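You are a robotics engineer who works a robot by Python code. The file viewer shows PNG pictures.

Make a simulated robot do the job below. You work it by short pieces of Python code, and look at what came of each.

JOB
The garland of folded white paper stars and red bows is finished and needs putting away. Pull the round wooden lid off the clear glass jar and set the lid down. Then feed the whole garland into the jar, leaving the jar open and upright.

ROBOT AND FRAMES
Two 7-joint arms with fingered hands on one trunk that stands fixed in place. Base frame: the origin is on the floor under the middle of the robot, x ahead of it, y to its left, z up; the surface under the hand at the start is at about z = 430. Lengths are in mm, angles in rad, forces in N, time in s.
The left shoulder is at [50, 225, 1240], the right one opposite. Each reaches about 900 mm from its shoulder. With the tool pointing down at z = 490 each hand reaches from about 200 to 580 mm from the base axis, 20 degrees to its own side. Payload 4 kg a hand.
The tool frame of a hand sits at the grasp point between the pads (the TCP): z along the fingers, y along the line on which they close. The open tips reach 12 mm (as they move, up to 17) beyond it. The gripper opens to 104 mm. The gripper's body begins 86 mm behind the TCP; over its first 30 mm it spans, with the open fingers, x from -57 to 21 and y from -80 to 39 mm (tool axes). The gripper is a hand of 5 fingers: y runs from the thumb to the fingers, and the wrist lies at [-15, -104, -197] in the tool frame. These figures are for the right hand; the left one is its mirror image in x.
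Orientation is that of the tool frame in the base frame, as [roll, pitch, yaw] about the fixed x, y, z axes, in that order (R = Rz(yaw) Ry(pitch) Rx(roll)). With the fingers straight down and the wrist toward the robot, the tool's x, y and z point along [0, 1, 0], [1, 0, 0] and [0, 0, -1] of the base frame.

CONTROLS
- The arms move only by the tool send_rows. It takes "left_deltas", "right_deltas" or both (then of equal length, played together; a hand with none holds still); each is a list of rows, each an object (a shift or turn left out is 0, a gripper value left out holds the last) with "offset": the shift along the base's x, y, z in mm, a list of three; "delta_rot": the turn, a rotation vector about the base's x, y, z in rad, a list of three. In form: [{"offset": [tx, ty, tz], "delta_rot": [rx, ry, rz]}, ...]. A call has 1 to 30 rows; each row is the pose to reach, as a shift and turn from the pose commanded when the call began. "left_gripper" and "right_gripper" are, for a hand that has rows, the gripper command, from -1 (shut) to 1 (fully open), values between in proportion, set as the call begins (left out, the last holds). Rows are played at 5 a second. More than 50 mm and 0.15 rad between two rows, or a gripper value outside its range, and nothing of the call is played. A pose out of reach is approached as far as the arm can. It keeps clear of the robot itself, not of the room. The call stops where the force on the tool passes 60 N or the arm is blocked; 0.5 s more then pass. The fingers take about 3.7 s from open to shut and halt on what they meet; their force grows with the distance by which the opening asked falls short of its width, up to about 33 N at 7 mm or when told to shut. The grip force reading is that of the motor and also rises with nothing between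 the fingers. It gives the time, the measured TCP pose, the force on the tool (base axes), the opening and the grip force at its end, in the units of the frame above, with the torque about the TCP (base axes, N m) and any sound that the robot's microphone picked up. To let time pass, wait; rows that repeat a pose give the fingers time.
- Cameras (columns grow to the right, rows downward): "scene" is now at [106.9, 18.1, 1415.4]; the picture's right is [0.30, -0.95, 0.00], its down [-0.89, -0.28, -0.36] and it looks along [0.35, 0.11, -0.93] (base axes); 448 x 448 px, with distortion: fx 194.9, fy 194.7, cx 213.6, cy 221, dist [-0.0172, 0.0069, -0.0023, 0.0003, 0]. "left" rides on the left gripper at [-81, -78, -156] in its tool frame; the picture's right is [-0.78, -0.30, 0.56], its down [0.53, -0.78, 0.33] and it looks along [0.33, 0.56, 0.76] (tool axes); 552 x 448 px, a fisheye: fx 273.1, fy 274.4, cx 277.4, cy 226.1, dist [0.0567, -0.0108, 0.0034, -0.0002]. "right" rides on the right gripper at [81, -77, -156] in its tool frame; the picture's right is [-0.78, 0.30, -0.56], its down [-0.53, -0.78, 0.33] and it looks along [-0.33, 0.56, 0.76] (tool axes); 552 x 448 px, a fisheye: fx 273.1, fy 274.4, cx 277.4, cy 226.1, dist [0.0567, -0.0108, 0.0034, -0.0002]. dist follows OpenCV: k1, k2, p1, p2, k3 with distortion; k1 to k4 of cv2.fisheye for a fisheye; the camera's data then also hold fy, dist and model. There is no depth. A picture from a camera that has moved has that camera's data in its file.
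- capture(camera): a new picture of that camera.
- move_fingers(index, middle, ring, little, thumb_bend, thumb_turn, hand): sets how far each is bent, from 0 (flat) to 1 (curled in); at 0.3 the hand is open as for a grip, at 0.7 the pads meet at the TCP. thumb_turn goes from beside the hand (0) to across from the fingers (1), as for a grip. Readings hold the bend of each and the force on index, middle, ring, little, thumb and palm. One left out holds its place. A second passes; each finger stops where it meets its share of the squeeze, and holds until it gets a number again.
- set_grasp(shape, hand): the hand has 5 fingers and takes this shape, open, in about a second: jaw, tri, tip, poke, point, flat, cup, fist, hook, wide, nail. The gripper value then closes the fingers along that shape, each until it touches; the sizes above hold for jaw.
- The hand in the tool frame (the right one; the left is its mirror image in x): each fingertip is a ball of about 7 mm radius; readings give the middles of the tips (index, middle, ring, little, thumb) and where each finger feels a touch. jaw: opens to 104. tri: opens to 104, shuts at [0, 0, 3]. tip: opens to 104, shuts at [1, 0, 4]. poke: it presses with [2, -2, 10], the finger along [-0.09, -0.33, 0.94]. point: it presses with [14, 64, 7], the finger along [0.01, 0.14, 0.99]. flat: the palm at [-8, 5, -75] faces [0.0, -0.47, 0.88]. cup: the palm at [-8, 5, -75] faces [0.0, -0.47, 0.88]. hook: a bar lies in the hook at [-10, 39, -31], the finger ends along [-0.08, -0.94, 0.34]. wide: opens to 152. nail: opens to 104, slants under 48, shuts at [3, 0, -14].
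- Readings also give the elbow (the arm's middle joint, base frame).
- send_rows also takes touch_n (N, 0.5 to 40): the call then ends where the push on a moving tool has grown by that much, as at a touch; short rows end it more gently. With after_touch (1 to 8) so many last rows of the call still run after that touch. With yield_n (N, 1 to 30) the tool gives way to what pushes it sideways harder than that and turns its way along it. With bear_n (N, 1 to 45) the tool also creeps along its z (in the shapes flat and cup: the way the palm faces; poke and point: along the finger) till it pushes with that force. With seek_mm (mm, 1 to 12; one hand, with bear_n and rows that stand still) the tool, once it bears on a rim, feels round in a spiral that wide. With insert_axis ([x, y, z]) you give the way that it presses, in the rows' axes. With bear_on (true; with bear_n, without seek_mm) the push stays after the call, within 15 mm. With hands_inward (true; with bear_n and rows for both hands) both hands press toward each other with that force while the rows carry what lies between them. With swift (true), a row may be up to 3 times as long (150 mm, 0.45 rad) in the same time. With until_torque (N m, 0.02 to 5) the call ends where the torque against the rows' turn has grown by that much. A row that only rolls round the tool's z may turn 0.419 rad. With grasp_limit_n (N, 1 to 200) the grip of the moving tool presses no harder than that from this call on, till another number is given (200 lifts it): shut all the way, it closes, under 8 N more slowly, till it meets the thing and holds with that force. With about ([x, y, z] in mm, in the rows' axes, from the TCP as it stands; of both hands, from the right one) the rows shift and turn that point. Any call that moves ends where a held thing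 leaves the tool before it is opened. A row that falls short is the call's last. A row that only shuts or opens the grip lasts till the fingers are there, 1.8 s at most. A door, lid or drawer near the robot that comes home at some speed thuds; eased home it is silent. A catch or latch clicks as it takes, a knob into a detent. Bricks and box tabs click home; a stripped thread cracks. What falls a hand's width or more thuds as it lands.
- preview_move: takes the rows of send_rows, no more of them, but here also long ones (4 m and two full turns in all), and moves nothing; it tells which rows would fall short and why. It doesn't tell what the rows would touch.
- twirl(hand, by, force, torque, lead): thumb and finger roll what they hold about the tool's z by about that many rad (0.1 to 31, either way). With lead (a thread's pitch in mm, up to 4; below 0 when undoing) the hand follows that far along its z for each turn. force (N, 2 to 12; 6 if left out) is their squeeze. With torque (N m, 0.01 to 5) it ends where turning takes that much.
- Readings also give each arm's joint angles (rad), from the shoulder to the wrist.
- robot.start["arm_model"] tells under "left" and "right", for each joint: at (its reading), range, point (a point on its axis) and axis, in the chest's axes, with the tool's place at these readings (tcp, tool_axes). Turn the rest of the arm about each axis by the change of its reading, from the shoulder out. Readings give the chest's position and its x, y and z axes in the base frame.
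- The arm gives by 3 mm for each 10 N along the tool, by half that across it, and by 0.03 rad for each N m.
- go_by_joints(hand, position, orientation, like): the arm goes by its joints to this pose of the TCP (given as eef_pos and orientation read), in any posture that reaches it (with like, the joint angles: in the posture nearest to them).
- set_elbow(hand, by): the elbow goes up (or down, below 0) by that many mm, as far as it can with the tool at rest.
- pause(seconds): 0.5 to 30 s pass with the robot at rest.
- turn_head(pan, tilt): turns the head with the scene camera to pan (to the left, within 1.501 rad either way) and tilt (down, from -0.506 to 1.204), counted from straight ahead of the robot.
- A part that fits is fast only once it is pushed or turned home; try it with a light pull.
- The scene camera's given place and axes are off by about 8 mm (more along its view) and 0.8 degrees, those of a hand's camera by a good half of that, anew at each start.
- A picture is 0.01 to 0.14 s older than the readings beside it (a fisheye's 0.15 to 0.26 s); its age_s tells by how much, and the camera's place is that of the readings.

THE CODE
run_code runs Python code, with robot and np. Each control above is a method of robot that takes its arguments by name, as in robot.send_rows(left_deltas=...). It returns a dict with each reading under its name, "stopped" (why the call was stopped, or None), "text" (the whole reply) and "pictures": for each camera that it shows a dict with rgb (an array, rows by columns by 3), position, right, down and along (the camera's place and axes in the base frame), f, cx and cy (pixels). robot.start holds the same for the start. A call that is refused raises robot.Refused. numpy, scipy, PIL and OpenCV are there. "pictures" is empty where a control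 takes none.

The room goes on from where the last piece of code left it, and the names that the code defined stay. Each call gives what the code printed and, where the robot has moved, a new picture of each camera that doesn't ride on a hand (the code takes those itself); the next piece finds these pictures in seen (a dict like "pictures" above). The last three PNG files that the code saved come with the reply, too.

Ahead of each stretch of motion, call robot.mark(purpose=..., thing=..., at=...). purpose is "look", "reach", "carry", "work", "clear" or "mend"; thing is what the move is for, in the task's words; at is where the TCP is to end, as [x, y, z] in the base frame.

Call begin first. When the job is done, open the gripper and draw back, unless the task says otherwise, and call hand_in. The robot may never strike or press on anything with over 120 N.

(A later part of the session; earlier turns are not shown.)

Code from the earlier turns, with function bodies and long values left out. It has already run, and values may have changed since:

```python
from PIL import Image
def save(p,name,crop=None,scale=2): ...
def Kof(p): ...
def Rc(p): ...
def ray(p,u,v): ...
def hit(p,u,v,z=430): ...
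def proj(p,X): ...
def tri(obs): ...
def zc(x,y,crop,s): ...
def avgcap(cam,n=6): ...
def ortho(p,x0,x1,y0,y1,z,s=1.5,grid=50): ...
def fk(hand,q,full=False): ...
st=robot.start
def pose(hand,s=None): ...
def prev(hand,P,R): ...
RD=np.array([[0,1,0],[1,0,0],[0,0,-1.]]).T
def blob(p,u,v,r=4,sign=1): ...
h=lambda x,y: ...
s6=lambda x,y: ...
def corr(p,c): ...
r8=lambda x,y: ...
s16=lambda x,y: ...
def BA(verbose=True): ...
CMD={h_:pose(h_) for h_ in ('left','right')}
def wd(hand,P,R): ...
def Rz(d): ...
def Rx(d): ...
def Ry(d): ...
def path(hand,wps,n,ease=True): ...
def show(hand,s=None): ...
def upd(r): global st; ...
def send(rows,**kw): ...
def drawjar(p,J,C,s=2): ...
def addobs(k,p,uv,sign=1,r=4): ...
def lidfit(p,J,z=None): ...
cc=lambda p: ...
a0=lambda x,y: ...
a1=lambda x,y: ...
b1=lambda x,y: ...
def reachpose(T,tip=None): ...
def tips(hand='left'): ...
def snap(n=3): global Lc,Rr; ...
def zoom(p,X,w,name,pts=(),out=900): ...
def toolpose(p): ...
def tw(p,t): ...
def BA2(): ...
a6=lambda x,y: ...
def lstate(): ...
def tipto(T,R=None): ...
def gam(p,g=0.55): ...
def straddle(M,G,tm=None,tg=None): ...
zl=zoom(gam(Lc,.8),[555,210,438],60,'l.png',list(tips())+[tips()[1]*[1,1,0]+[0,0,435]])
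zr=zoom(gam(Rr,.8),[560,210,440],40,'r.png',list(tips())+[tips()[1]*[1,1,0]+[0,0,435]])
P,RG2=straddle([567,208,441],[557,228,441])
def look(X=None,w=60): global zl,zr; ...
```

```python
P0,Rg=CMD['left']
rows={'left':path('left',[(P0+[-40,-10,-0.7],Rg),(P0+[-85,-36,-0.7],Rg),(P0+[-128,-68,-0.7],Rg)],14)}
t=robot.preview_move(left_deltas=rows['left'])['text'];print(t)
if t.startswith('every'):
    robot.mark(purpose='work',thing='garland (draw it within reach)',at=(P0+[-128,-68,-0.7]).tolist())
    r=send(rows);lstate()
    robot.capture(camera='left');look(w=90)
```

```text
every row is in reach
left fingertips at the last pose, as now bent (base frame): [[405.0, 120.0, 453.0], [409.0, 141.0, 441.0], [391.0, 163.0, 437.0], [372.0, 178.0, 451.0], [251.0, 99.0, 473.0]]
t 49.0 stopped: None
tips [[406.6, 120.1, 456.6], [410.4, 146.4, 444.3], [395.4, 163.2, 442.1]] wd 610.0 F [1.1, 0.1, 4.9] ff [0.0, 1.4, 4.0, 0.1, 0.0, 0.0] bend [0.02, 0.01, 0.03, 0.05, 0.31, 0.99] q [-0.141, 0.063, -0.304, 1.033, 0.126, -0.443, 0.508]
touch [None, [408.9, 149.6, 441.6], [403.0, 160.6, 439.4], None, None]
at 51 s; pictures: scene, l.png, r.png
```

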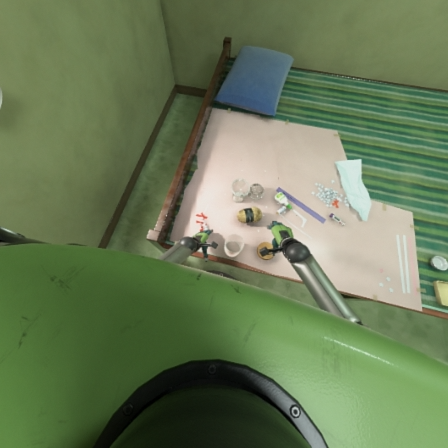

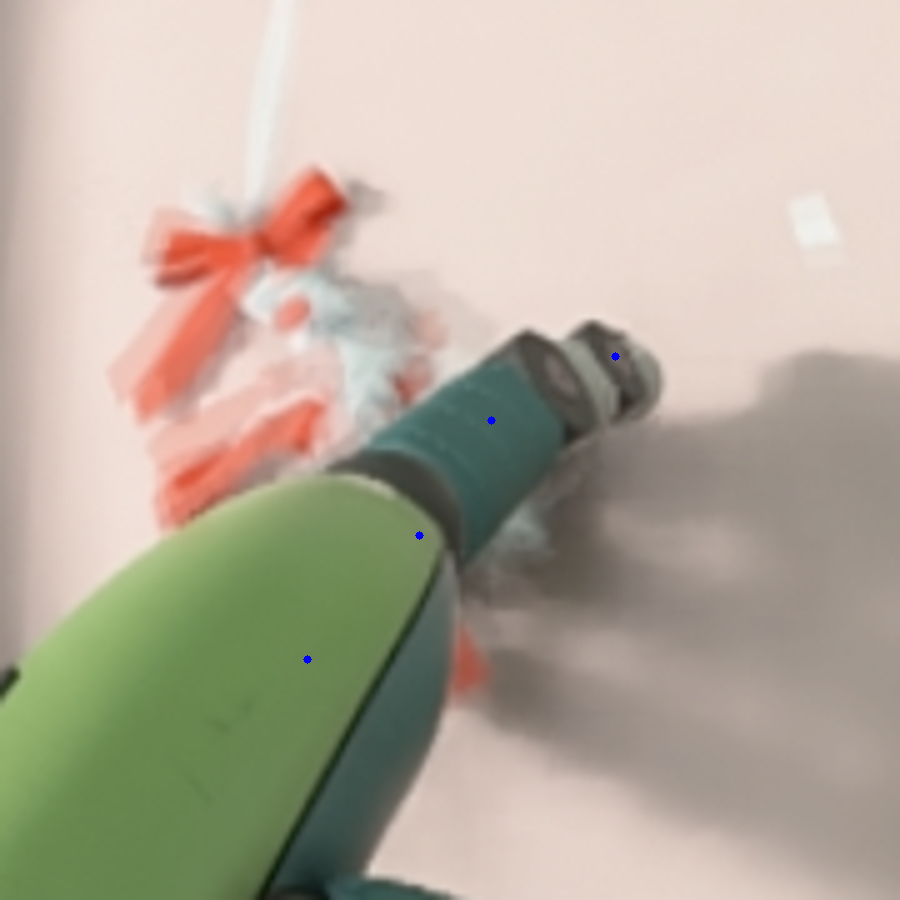

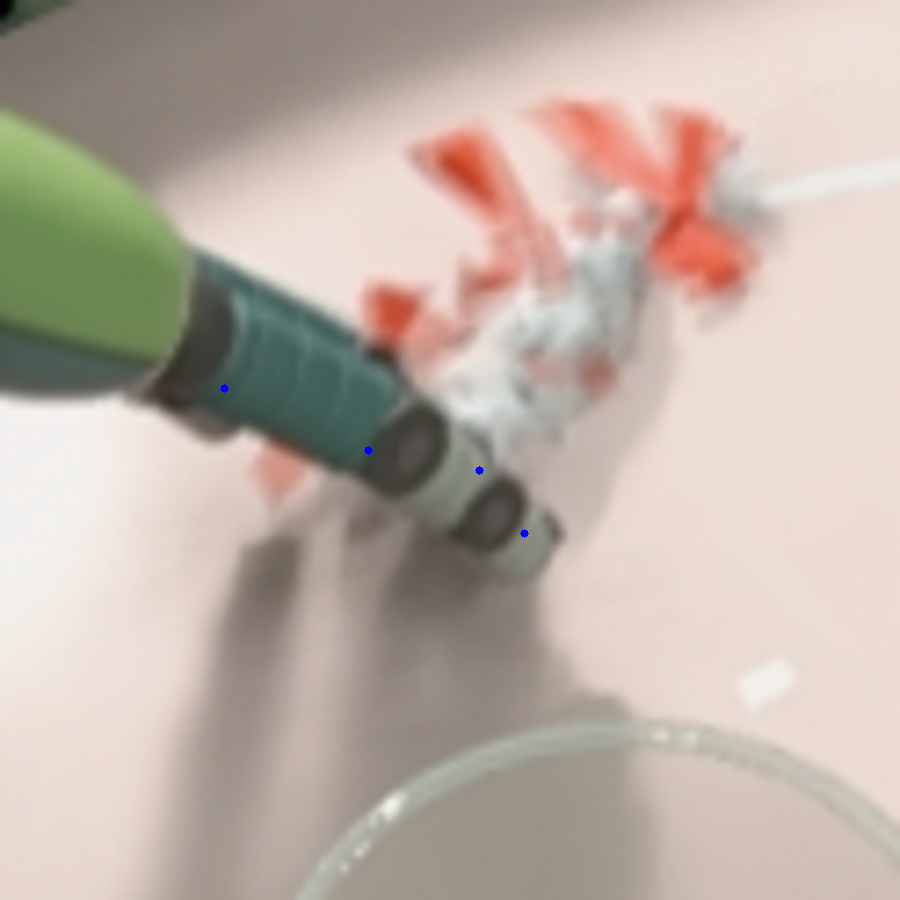

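```python
RP=Rz(-45)@RD
P0,Rg=CMD['left']
rows={'left':path('left',[(P0+[3,2,22],Rg),([365,140,515],Rz(-15)@Ry(6)@Rx(-6)@RD),([408,160,505],RP)],13)}
t=robot.preview_move(left_deltas=rows['left'])['text'];print(t,wd('left',[410,160,442],RP))
if t.startswith('every'):
    robot.mark(purpose='reach',thing='garland',at=[408,160,505])
    r=send(rows)
    r=upd(robot.set_grasp(hand='left',shape='tri'));print(r['text'][:600])
    look(np.array([430,175,436]),w=90)
```

```text
every row is in reach
left fingertips at the last pose, as now bent (base frame): [[465.0, 85.0, 526.0], [492.0, 96.0, 523.0], [505.0, 117.0, 531.0], [495.0, 144.0, 537.0], [365.0, 202.0, 503.0]] 670.3466113683678
t 55.6 stopped: None
time: 56.5
left_eef_pos: [407.8, 161.4, 504.7]
left_orientation: [-3.138, 0.002, 0.786]
left_wrist_force: [0.0, -0.2, -0.2]
left_torque: [0.02, -0.01, -0.02]
left_opening: 96.7
left_gripper_force: 0.0
left_shape: tri
left_bend: [0.31, 0.29, 0.92, 0.92, 0.34, 0.98]
left_finger forces: [0.1, 0.0, 0.1, 0.1, 0.0, 0.0]
left_fingertips: [[-9.3, 58.7, 3.2], [8.7, 60.0, 3.9], [25.5, -6.4, -51.0], [36.1, -7.9, -54.3], [-0.4, -59.0, 2.5]]
left_joint angles: [0.424, 0.517, -1.407, 1.012, 0.937, -0.098, -0.159]
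left_elbow: [179.4, 382.0, 954.7]
right_eef_pos: [399.3, -150.4, 598.7]
right_orientation: [-3.
at 57 s; pictures: scene, l.png, r.png
```

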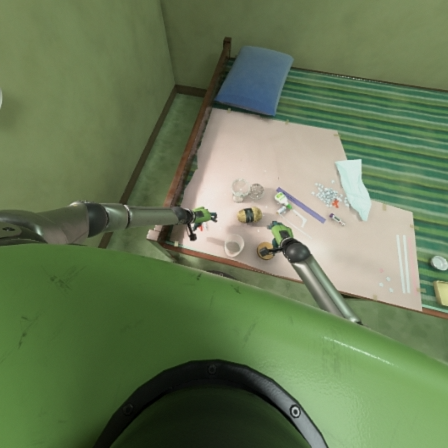

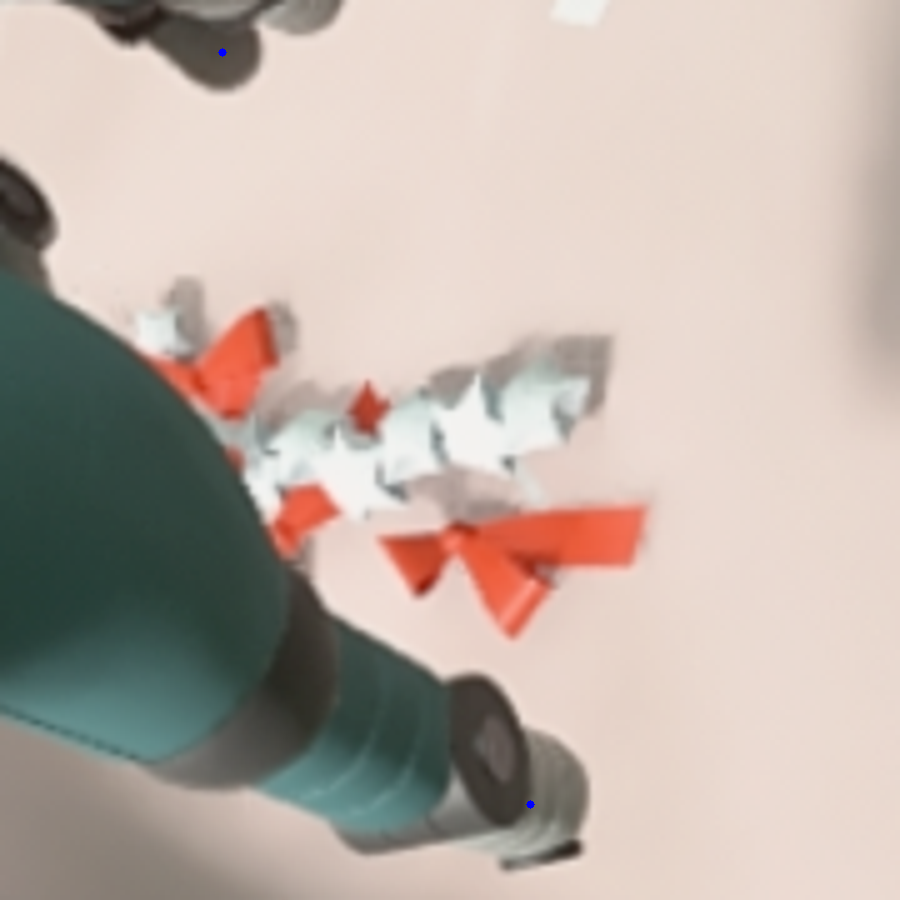

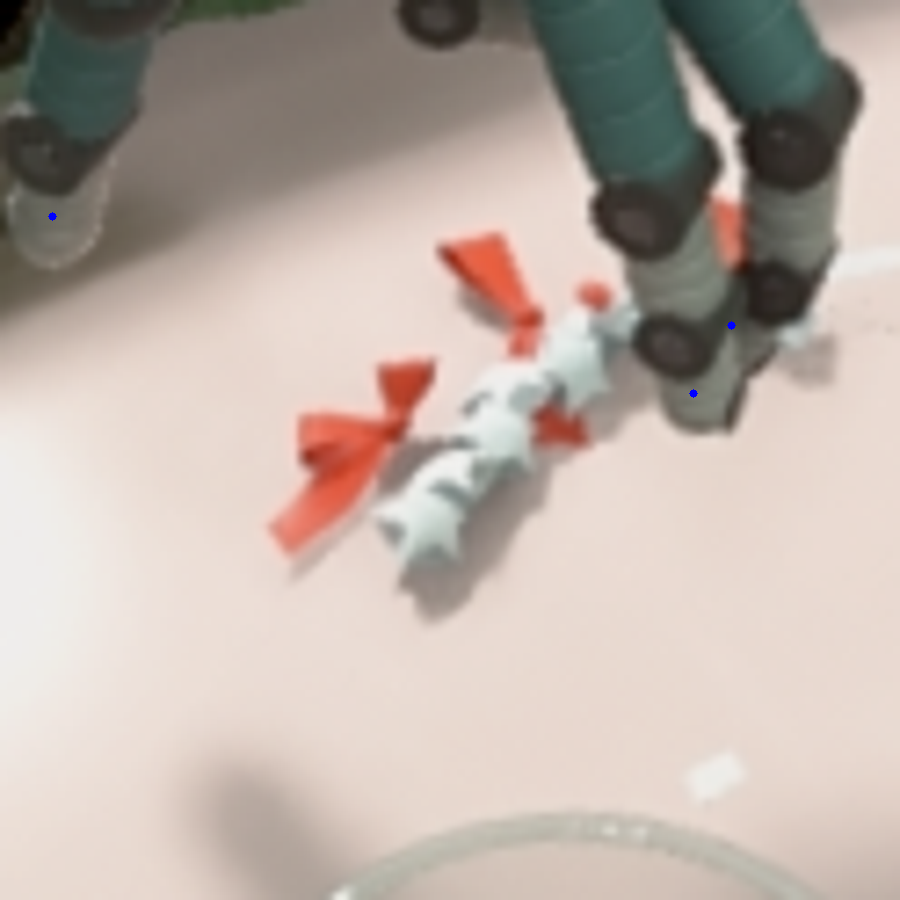

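```python
G=[]
for a,b in (((532,408),(425,528)),((473,432),(457,477)),((412,440),(500,440)),((352,475),(510,390)),((305,440),(573,360)),((160,332),(797,335)),((455,540),(396,428))):
    X,e=tri([zl(*a),zr(*b)]);G.append(X);print(X,e[0],hit(*zl(*a),435.5),hit(*zr(*b),435.5))
Image.fromarray(np.hstack([ortho(cc(Lc),370,510,110,240,435.5,5,10),ortho(cc(Rr),370,510,110,240,435.5,5,10)])).save('s.png')
```

```text
[417.49 161.73 435.92] 0.7444819263961145 [418.54 161.89 435.5 ] [416.87 161.66 435.5 ]
[427.59 169.59 436.31] 0.10231765055926918 [428.16 169.67 435.5 ] [427.8  170.21 435.5 ]
[439.76 175.28 435.1 ] 0.18058597943774835 [439.72 175.28 435.5 ] [439.39 174.81 435.5 ]
[447.29 185.32 437.2 ] 0.9552403958212307 [449.53 185.87 435.5 ] [447.06 186.14 435.5 ]
[459.15 182.9  440.72] 0.27118929663970265 [462.6  183.55 435.5 ] [462.09 187.78 435.5 ]
[509.64 175.92 433.54] 0.5666905670822077 [508.56 175.9  435.5 ] [507.72 173.77 435.5 ]
[423.63 188.74 434.97] 0.6203110489213706 [424.04 188.82 435.5 ] [422.79 187.88 435.5 ]
at 57 s; pictures: s.png
```

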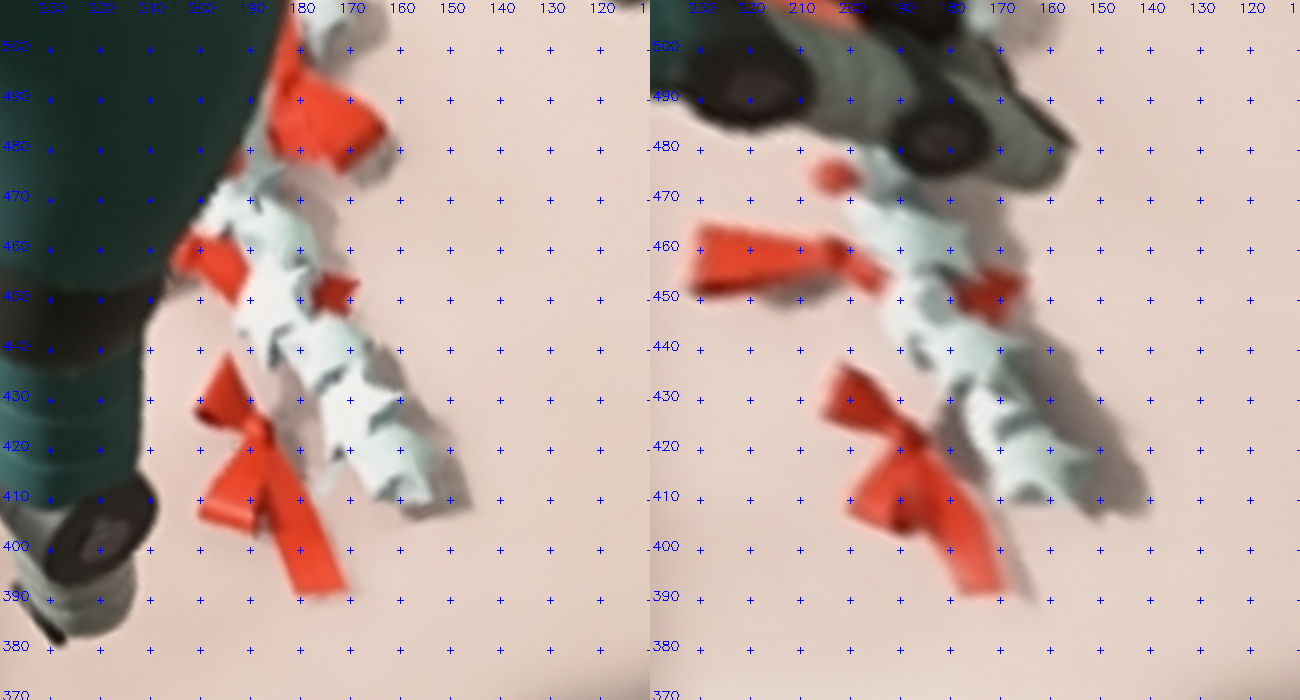

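```python
PG=np.array([426.5,168.5,441])
for psi in (-40,-45,-50):
    for ty in (0,8,-8,14,-14):
        for tx in (0,5):
            R=Rz(psi)@RD@Ry(ty)@Rx(tx);print(psi,ty,tx,round(wd('left',PG,R),1),end=' | ')
    print()
RP=min([Rz(-45)@RD@Ry(a)@Rx(b) for a in (9,-9) for b in (3,-3)],key=lambda R:wd('left',PG,R));print(wd('left',PG,RP))
rows={'left':path('left',[(PG+[-2,-1,35],RP),(PG+[0,0,18],RP)],10)}
robot.mark(purpose='reach',thing='garland',at=PG.tolist())
r=send(rows,left_gripper=-0.4);print(r['text'][:500]);print(tips())
look(np.array([428,170,440]),w=70)
```

```text
-40 0 0 675.5 | -40 0 5 674.1 | -40 8 0 667.2 | -40 8 5 665.5 | -40 -8 0 688.2 | -40 -8 5 687.2 | -40 14 0 663.9 | -40 14 5 662.1 | -40 -14 0 700.2 | -40 -14 5 699.7 | 
-45 0 0 679.0 | -45 0 5 677.1 | -45 8 0 669.5 | -45 8 5 667.3 | -45 -8 0 692.7 | -45 -8 5 691.3 | -45 14 0 665.4 | -45 14 5 663.1 | -45 -14 0 705.4 | -45 -14 5 704.5 | 
-50 0 0 682.8 | -50 0 5 680.3 | -50 8 0 672.3 | -50 8 5 669.5 | -50 -8 0 697.4 | -50 -8 5 695.5 | -50 14 0 667.4 | -50 14 5 664.5 | -50 -14 0 710.7 | -50 -14 5 709.4 | 
667.0536851339258
t 59.1 stopped: None
time: 59.1
left_eef_pos: [425.8, 168.6, 458.0]
left_orientation: [-3.087, -0.155, 0.781]
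left_wrist_force: [0.7, 0.0, -0.1]
left_torque: [0.0, 0.06, -0.01]
left_opening: 30.9
left_gripper_force: 0.0
left_shape: tri
left_bend: [0.58, 0.58, 0.95, 0.96, 0.58, 1.0]
left_finger forces: [0.0, 0.0, 0.0, 0.0, 0.0, 0.0]
left_fingertips: [[-9.7, 21.9, 4.6], [9.6, 23.5, 4.0], [25.0, -7.3, -54.8], [37.3, -9.5, -62.9], [-0.1, -23.6, 2.7]]
left_joint angles: [0.365, 0.323, -1.239, 0.707, 0.675, -0.068, -0.171
[[434.85 147.13 450.78]
 [449.48 159.34 454.27]
 [434.27 183.05 516.32]
 [440.77 191.96 526.32]
 [409.19 185.52 456.59]]
at 59 s; pictures: scene, l.png, r.png
```

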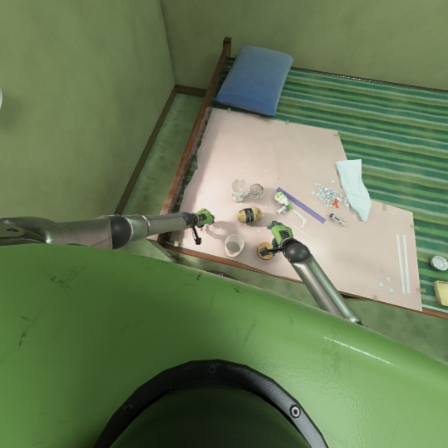

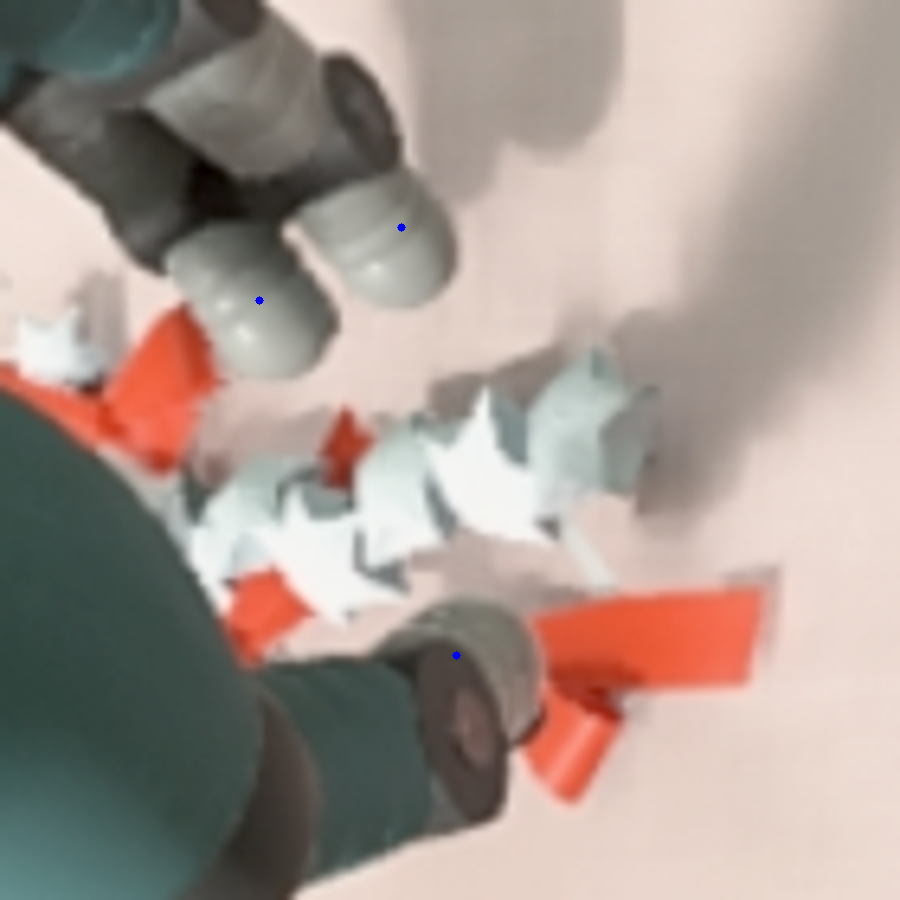

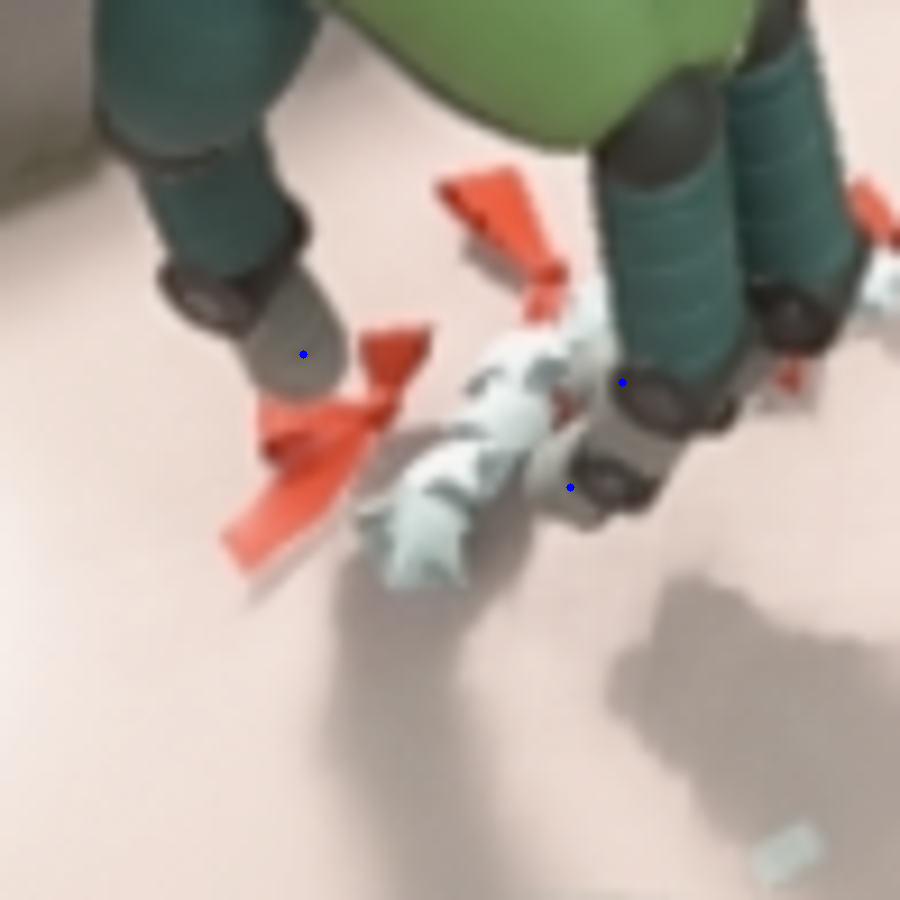

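```python
PG=np.array([430.5,171,441]);RP=Rz(-47)@RD@Ry(8)@Rx(-1);print(wd('left',PG,RP))
robot.mark(purpose='reach',thing='garland',at=PG.tolist())
r=send({'left':path('left',[(PG+[0,0,6],RP),(PG+[0,0,-2],RP)],8,ease=False)},touch_n=2.5);lstate();print(tips(),pose('left')[0])
if pose('left')[0][2]<446:
    r=send({'left':[{'offset':[0,0,0]}]},left_gripper=-1,grasp_limit_n=8);lstate();print(tips(),st['left_opening'],st['left_gripper_force'])
robot.capture(camera='left');look(np.array([428,170,440]),w=70)
```

```text
673.1728369891963
t 61.0 stopped: stopped in row 7 (left hand): the force on the tool changed by as much as was asked; the commanded pose now lies on the row's line, as far along as the tool got
tips [[438.2, 148.4, 444.1], [453.1, 160.3, 447.4], [436.8, 188.1, 507.5]] wd 664.5 F [0.3, -0.5, 1.1] ff [0.0, 0.0, 0.1, 0.1, 0.0, 0.0] bend [0.58, 0.58, 0.95, 0.96, 0.58, 1.0] q [0.475, 0.297, -1.607, 0.567, 0.796, 0.152, 0.023]
[[438.17 148.44 444.12]
 [453.13 160.31 447.43]
 [436.79 188.06 507.47]
 [443.28 197.3  517.19]
 [413.98 187.46 445.63]] [429.7 170.6 449.8]
at 61 s; pictures: scene, l.png, r.png
```

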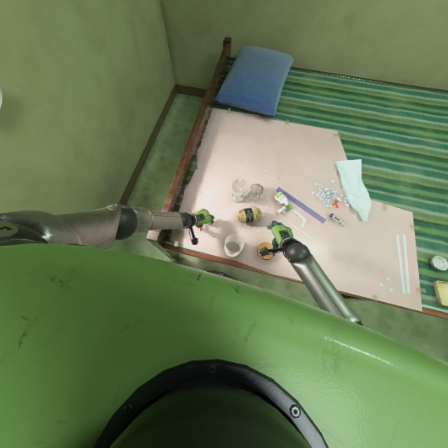

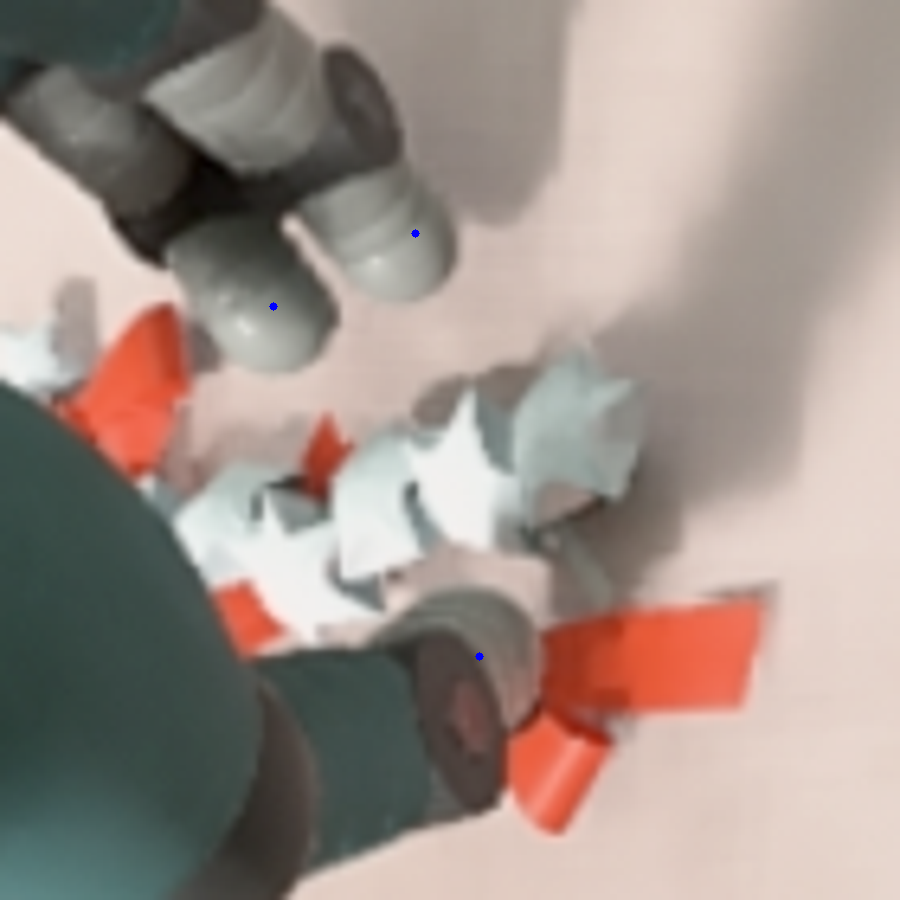

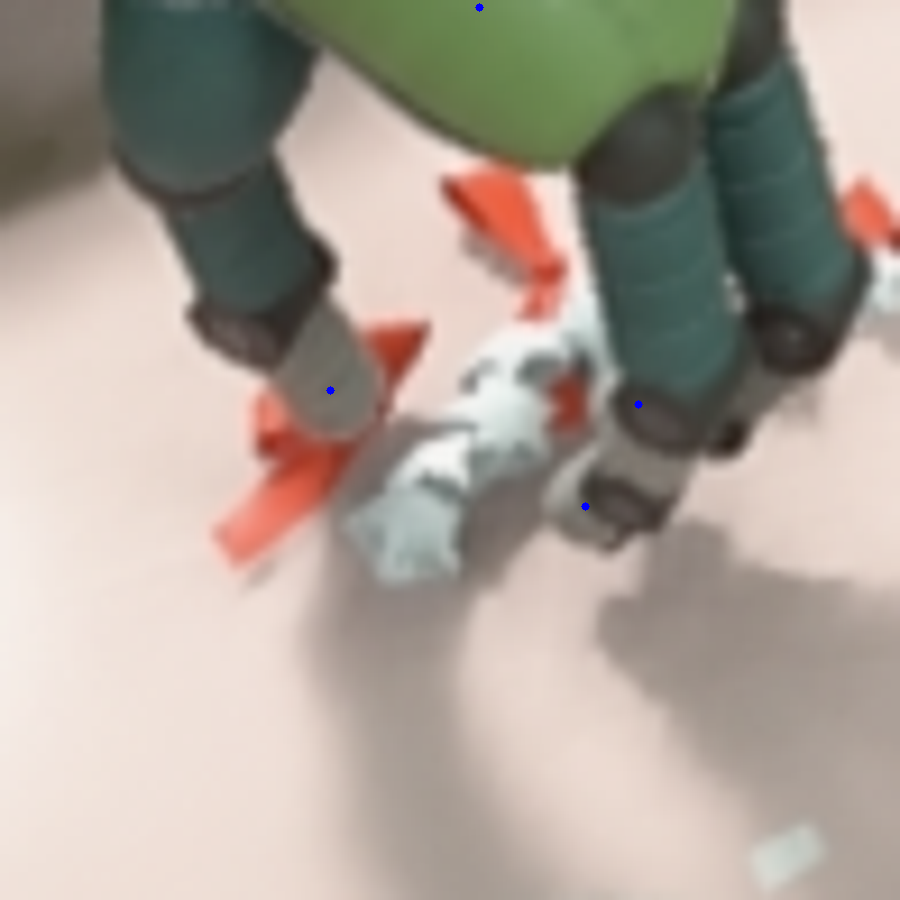

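```python
robot.mark(purpose='reach',thing='garland',at=[430,171,443])
r=send({'left':[{'offset':[0,0.3,-z]} for z in (2,4,5.5,6.5)]});lstate();print(tips(),pose('left')[0])
robot.capture(camera='left');look(np.array([428,170,440]),w=70)
```

```text
t 62.3 stopped: None
tips [[440.4, 146.1, 441.5], [455.4, 157.9, 444.7], [439.4, 185.5, 505.0]] wd 667.6 F [-4.5, -1.5, 18.2] ff [0.1, 0.0, 0.1, 0.1, 18.9, 0.1] bend [0.58, 0.58, 0.95, 0.96, 0.58, 1.0] q [0.492, 0.269, -1.67, 0.517, 0.792, 0.169, 0.087]
touch [None, None, None, None, [415.5, 189.2, 434.8]]
[[440.43 146.06 441.49]
 [455.41 157.91 444.74]
 [439.44 185.45 504.99]
 [446.   194.65 514.7 ]
 [415.92 185.87 444.03]] [432.  168.2 447.3]
at 62 s; pictures: scene, l.png, r.png
```

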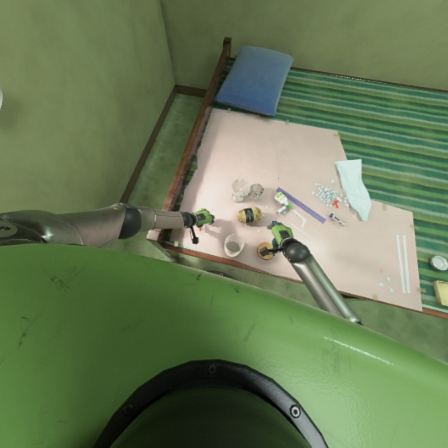

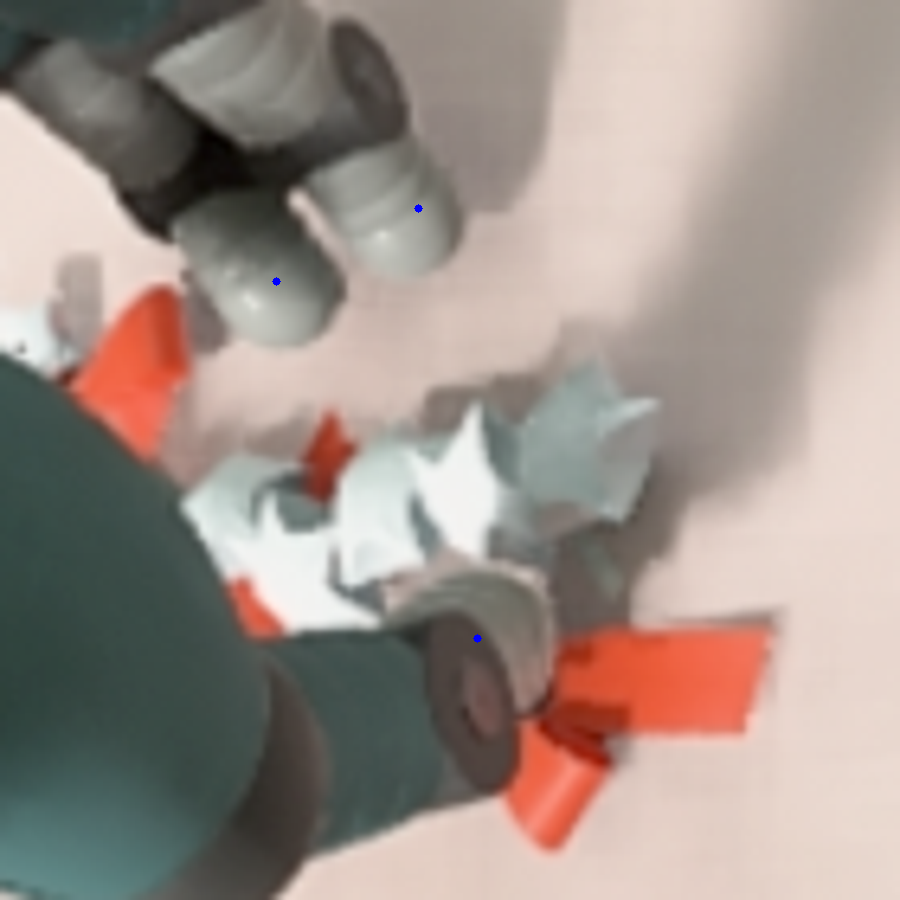

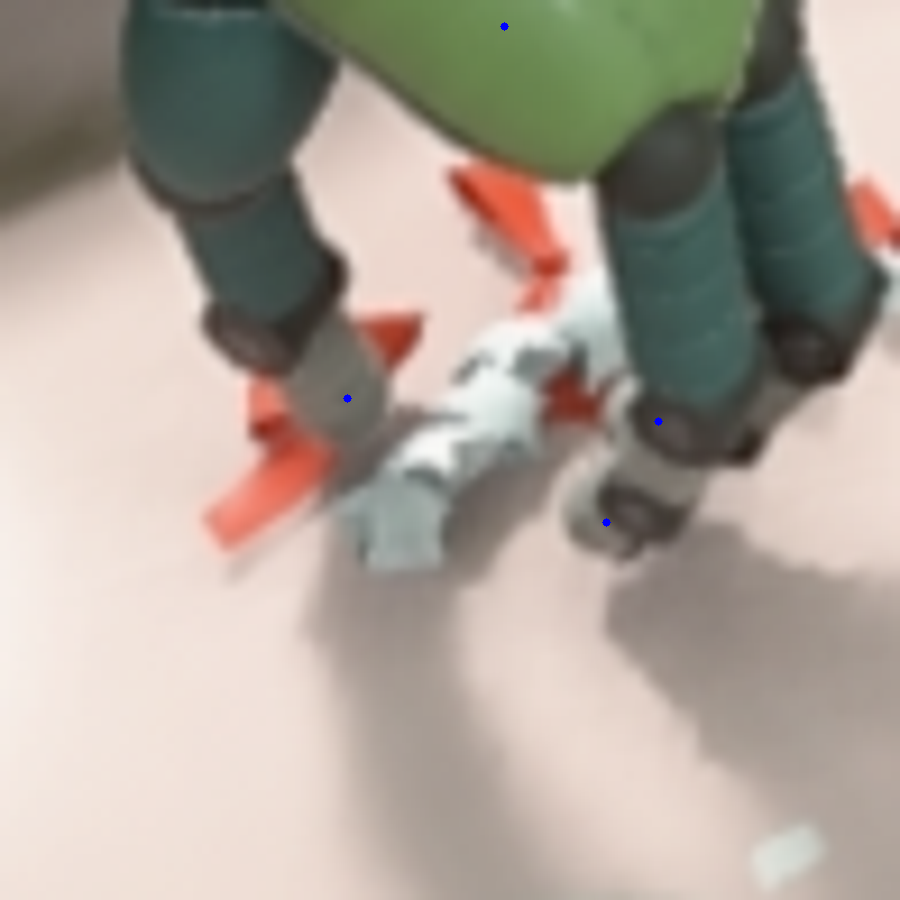

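```python
s1,_=tri([zl(580,455),zr(400,525)]);s2,_=tri([zl(460,490),zr(437,452)]);print(s1,s2,hit(*zl(760,680),435),hit(*zl(620,630),435))
RP=Rz(-47)@RD@Ry(6)@Rx(1)
PG=s1+2*RP[:,0]+7*RP[:,1];PG[2]=441;print(PG,wd('left',PG,RP))
robot.mark(purpose='mend',thing='garland',at=PG.tolist())
P0,R_=CMD['left']
r=send({'left':path('left',[([P0[0],P0[1],455],R_),(PG+[0,0,14],RP)],6)});lstate()
r=send({'left':path('left',[(PG+[0,0,-2],RP)],7,ease=False)},touch_n=2.5);lstate();print(tips(),pose('left')[0])
robot.capture(camera='left');look(np.array([420,165,440]),w=70)
```

```text
[415.82 166.27 435.08] [425.45 172.99 439.89] [389.55 181.22 435.  ] [405.91 181.58 435.  ]
[422.06 162.52 441.  ] 669.9154869224138
t 63.9 stopped: None
tips [[428.5, 143.5, 446.3], [443.6, 155.4, 448.8], [429.7, 183.9, 509.1]] wd 659.9 F [0.6, 0.5, -0.1] ff [0.1, 0.0, 0.0, 0.0, 0.0, 0.2] bend [0.58, 0.58, 0.95, 0.96, 0.58, 1.0] q [0.485, 0.321, -1.637, 0.625, 0.801, 0.119, 0.056]
t 65.3 stopped: stopped in row 5 (left hand): the force on the tool changed by as much as was asked; the commanded pose now lies on the row's line, as far along as the tool got
tips [[426.4, 143.8, 439.5], [441.5, 155.7, 442.1], [427.6, 184.2, 502.4]] wd 664.9 F [-0.7, 0.6, 1.5] ff [0.0, 0.1, 0.0, 0.0, 1.3, 0.0] bend [0.58, 0.58, 0.95, 0.96, 0.58, 1.0] q [0.494, 0.286, -1.702, 0.559, 0.803, 0.157, 0.113]
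touch [None, None, None, None, [398.8, 184.5, 433.5]]
[[426.36 143.85 439.54]
 [441.48 155.69 442.11]
 [427.65 184.18 502.44]
 [434.56 193.5  511.78]
 [402.08 183.78 442.31]] [418.2 166.1 445.3]
at 65 s; pictures: scene, l.png, r.png
```

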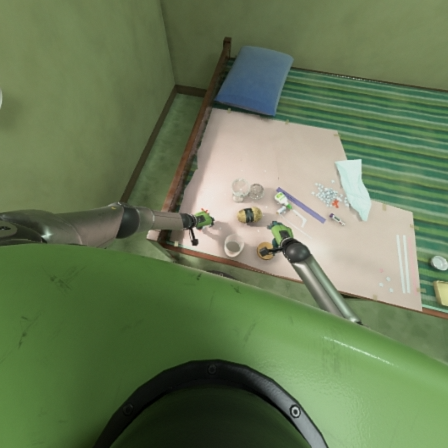

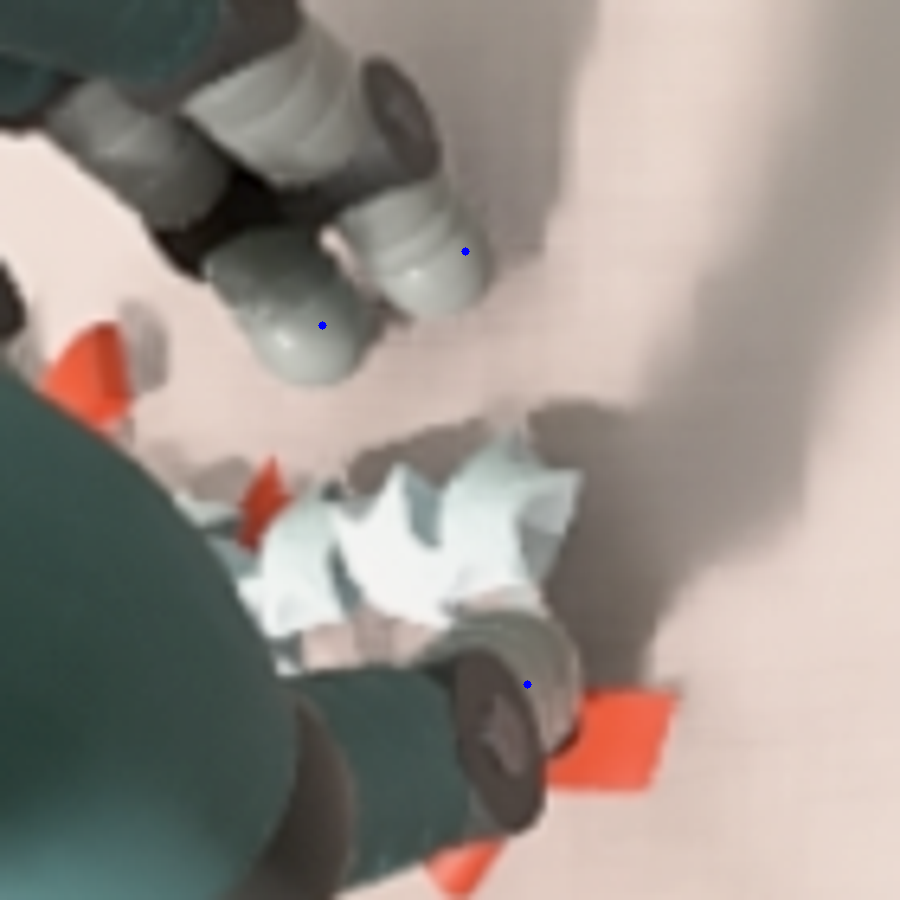

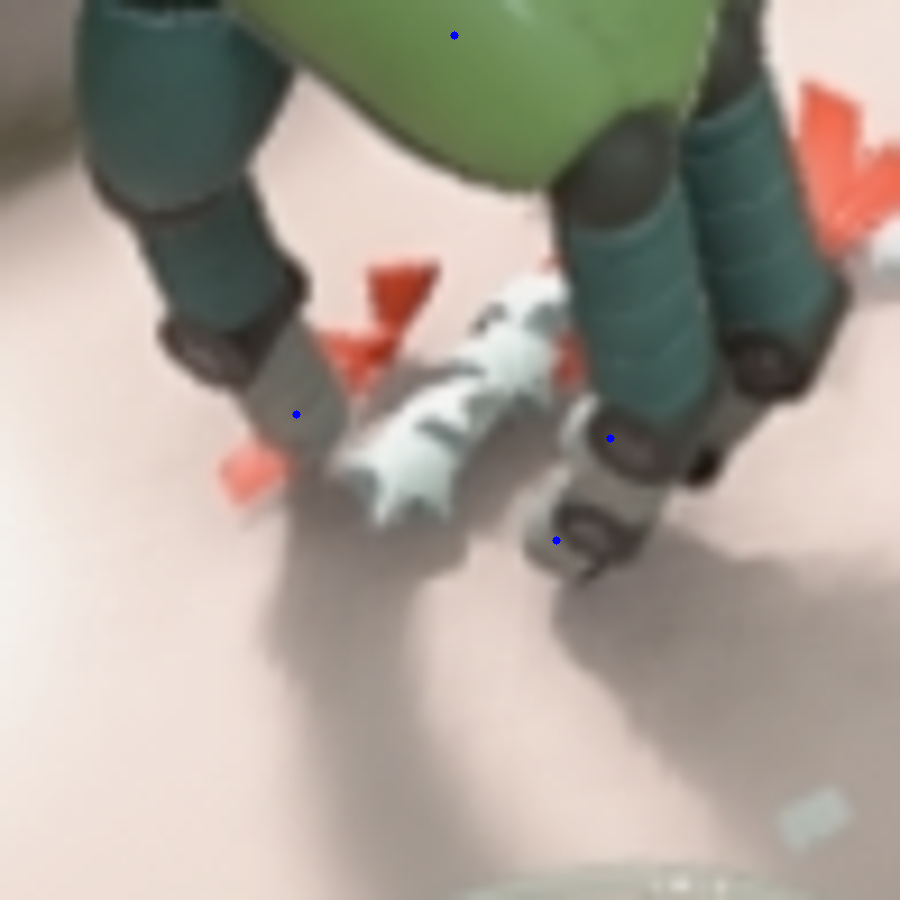

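```python
robot.mark(purpose='reach',thing='garland',at=(CMD['left'][0]+[1.5,0,-1.5]).tolist())
r=send({'left':[{'offset':[0.5,0,0]},{'offset':[1,0,0]},{'offset':[1.5,0,-0.5]},{'offset':[1.5,0,-1]}]+[{'offset':[1.5,0,-1.3]}]*4},left_gripper=-1,grasp_limit_n=8);lstate();print(tips(),st['left_opening'],st['left_gripper_force'])
robot.capture(camera='left');look(np.array([420,165,440]),w=70)
```

```text
t 68.0 stopped: None
tips [[420.0, 153.9, 438.8], [432.7, 165.0, 442.4], [429.6, 183.1, 508.3]] wd 666.1 F [-1.0, 0.4, 4.9] ff [3.3, 1.8, 0.0, 0.0, 6.4, 0.0] bend [0.68, 0.68, 0.99, 0.99, 0.66, 1.0] q [0.501, 0.278, -1.726, 0.539, 0.801, 0.169, 0.138]
touch [[418.5, 157.5, 437.0], [429.1, 168.6, 441.2], None, None, [412.9, 173.0, 439.1]]
[[419.98 153.86 438.76]
 [432.73 164.99 442.42]
 [429.63 183.14 508.32]
 [437.42 190.46 513.85]
 [410.43 176.07 442.99]] 8.3 5.0
at 68 s; pictures: scene, l.png, r.png
```

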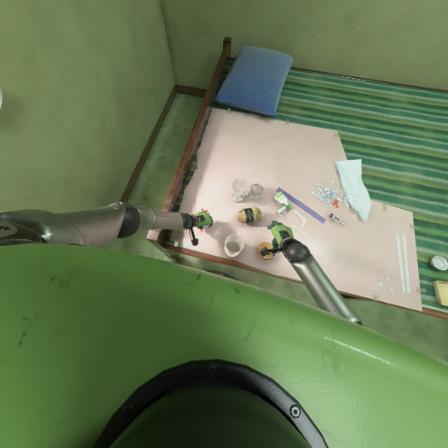

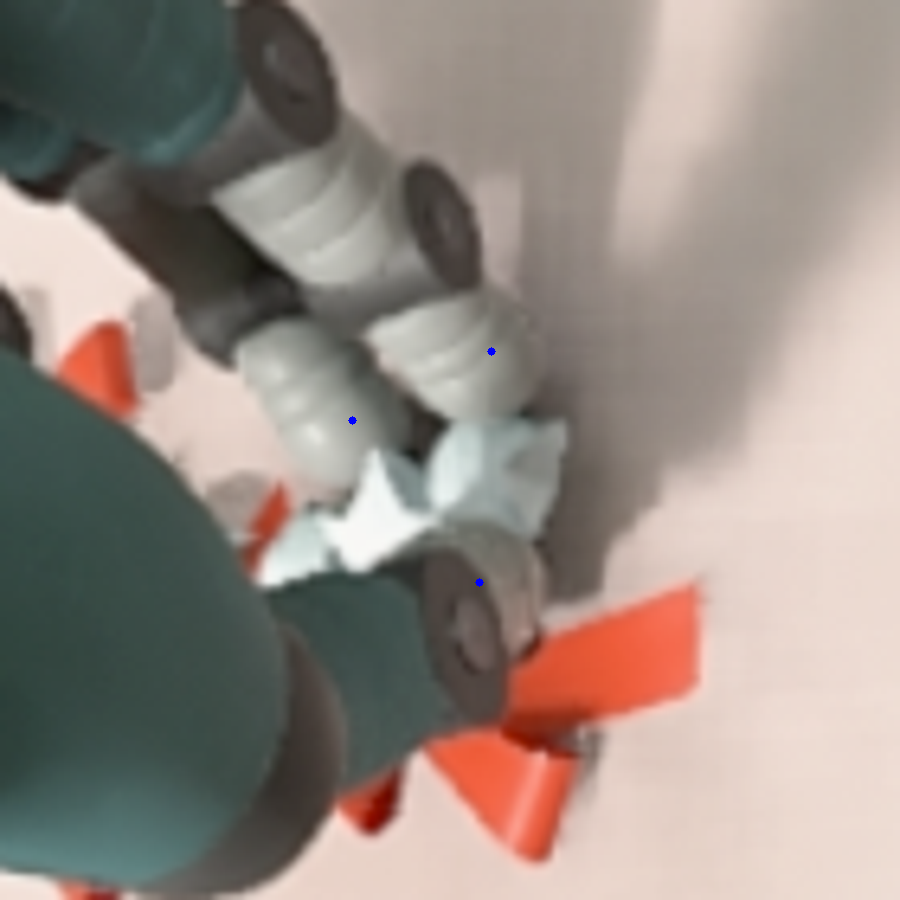

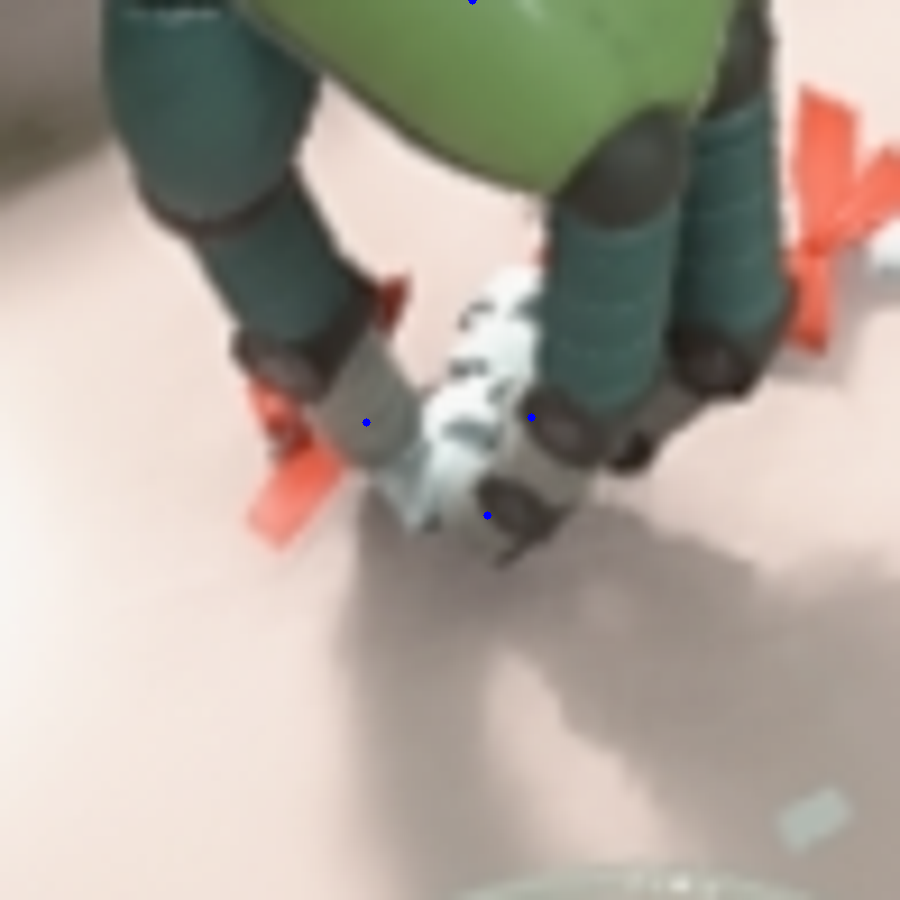

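```python
P0,R_=CMD['left']
robot.mark(purpose='carry',thing='garland',at=[410,120,610])
r=send({'left':[{'offset':[0,0,z]} for z in (2,5,10,17,25)]});lstate();print(st['left_opening'],st['left_gripper_force'])
if st['left_opening']>4:
    r=send({'left':path('left',[([425,160,540],Rz(-40)@RD),([410,120,610],Rz(-25)@RD@Ry(-10))],12)});lstate();print(st['left_opening'],st['left_gripper_force'])
robot.capture(camera='left');snap(1);save(Lc,'l.png');save(Rr,'r.png')
Sc=avgcap('scene',3);Sc['cam']='scene';zs=zoom(Sc,pose('left')[0],50,'s.png')
```

```text
t 69.3 stopped: stopped in row 5 (left hand): the held thing left the tool; the commanded pose is now the measured one
tips [[417.6, 156.5, 459.7], [431.6, 168.6, 460.9], [430.1, 183.3, 521.8]] wd 649.3 F [0.0, 0.3, -0.2] ff [0.0, 0.1, 0.0, 0.1, 0.1, 0.1] bend [0.7, 0.7, 0.95, 0.97, 0.69, 1.0] q [0.456, 0.375, -1.52, 0.733, 0.778, 0.045, -0.023]
0.1 0.4
at 69 s; pictures: scene, l.png, r.png, s.png
```

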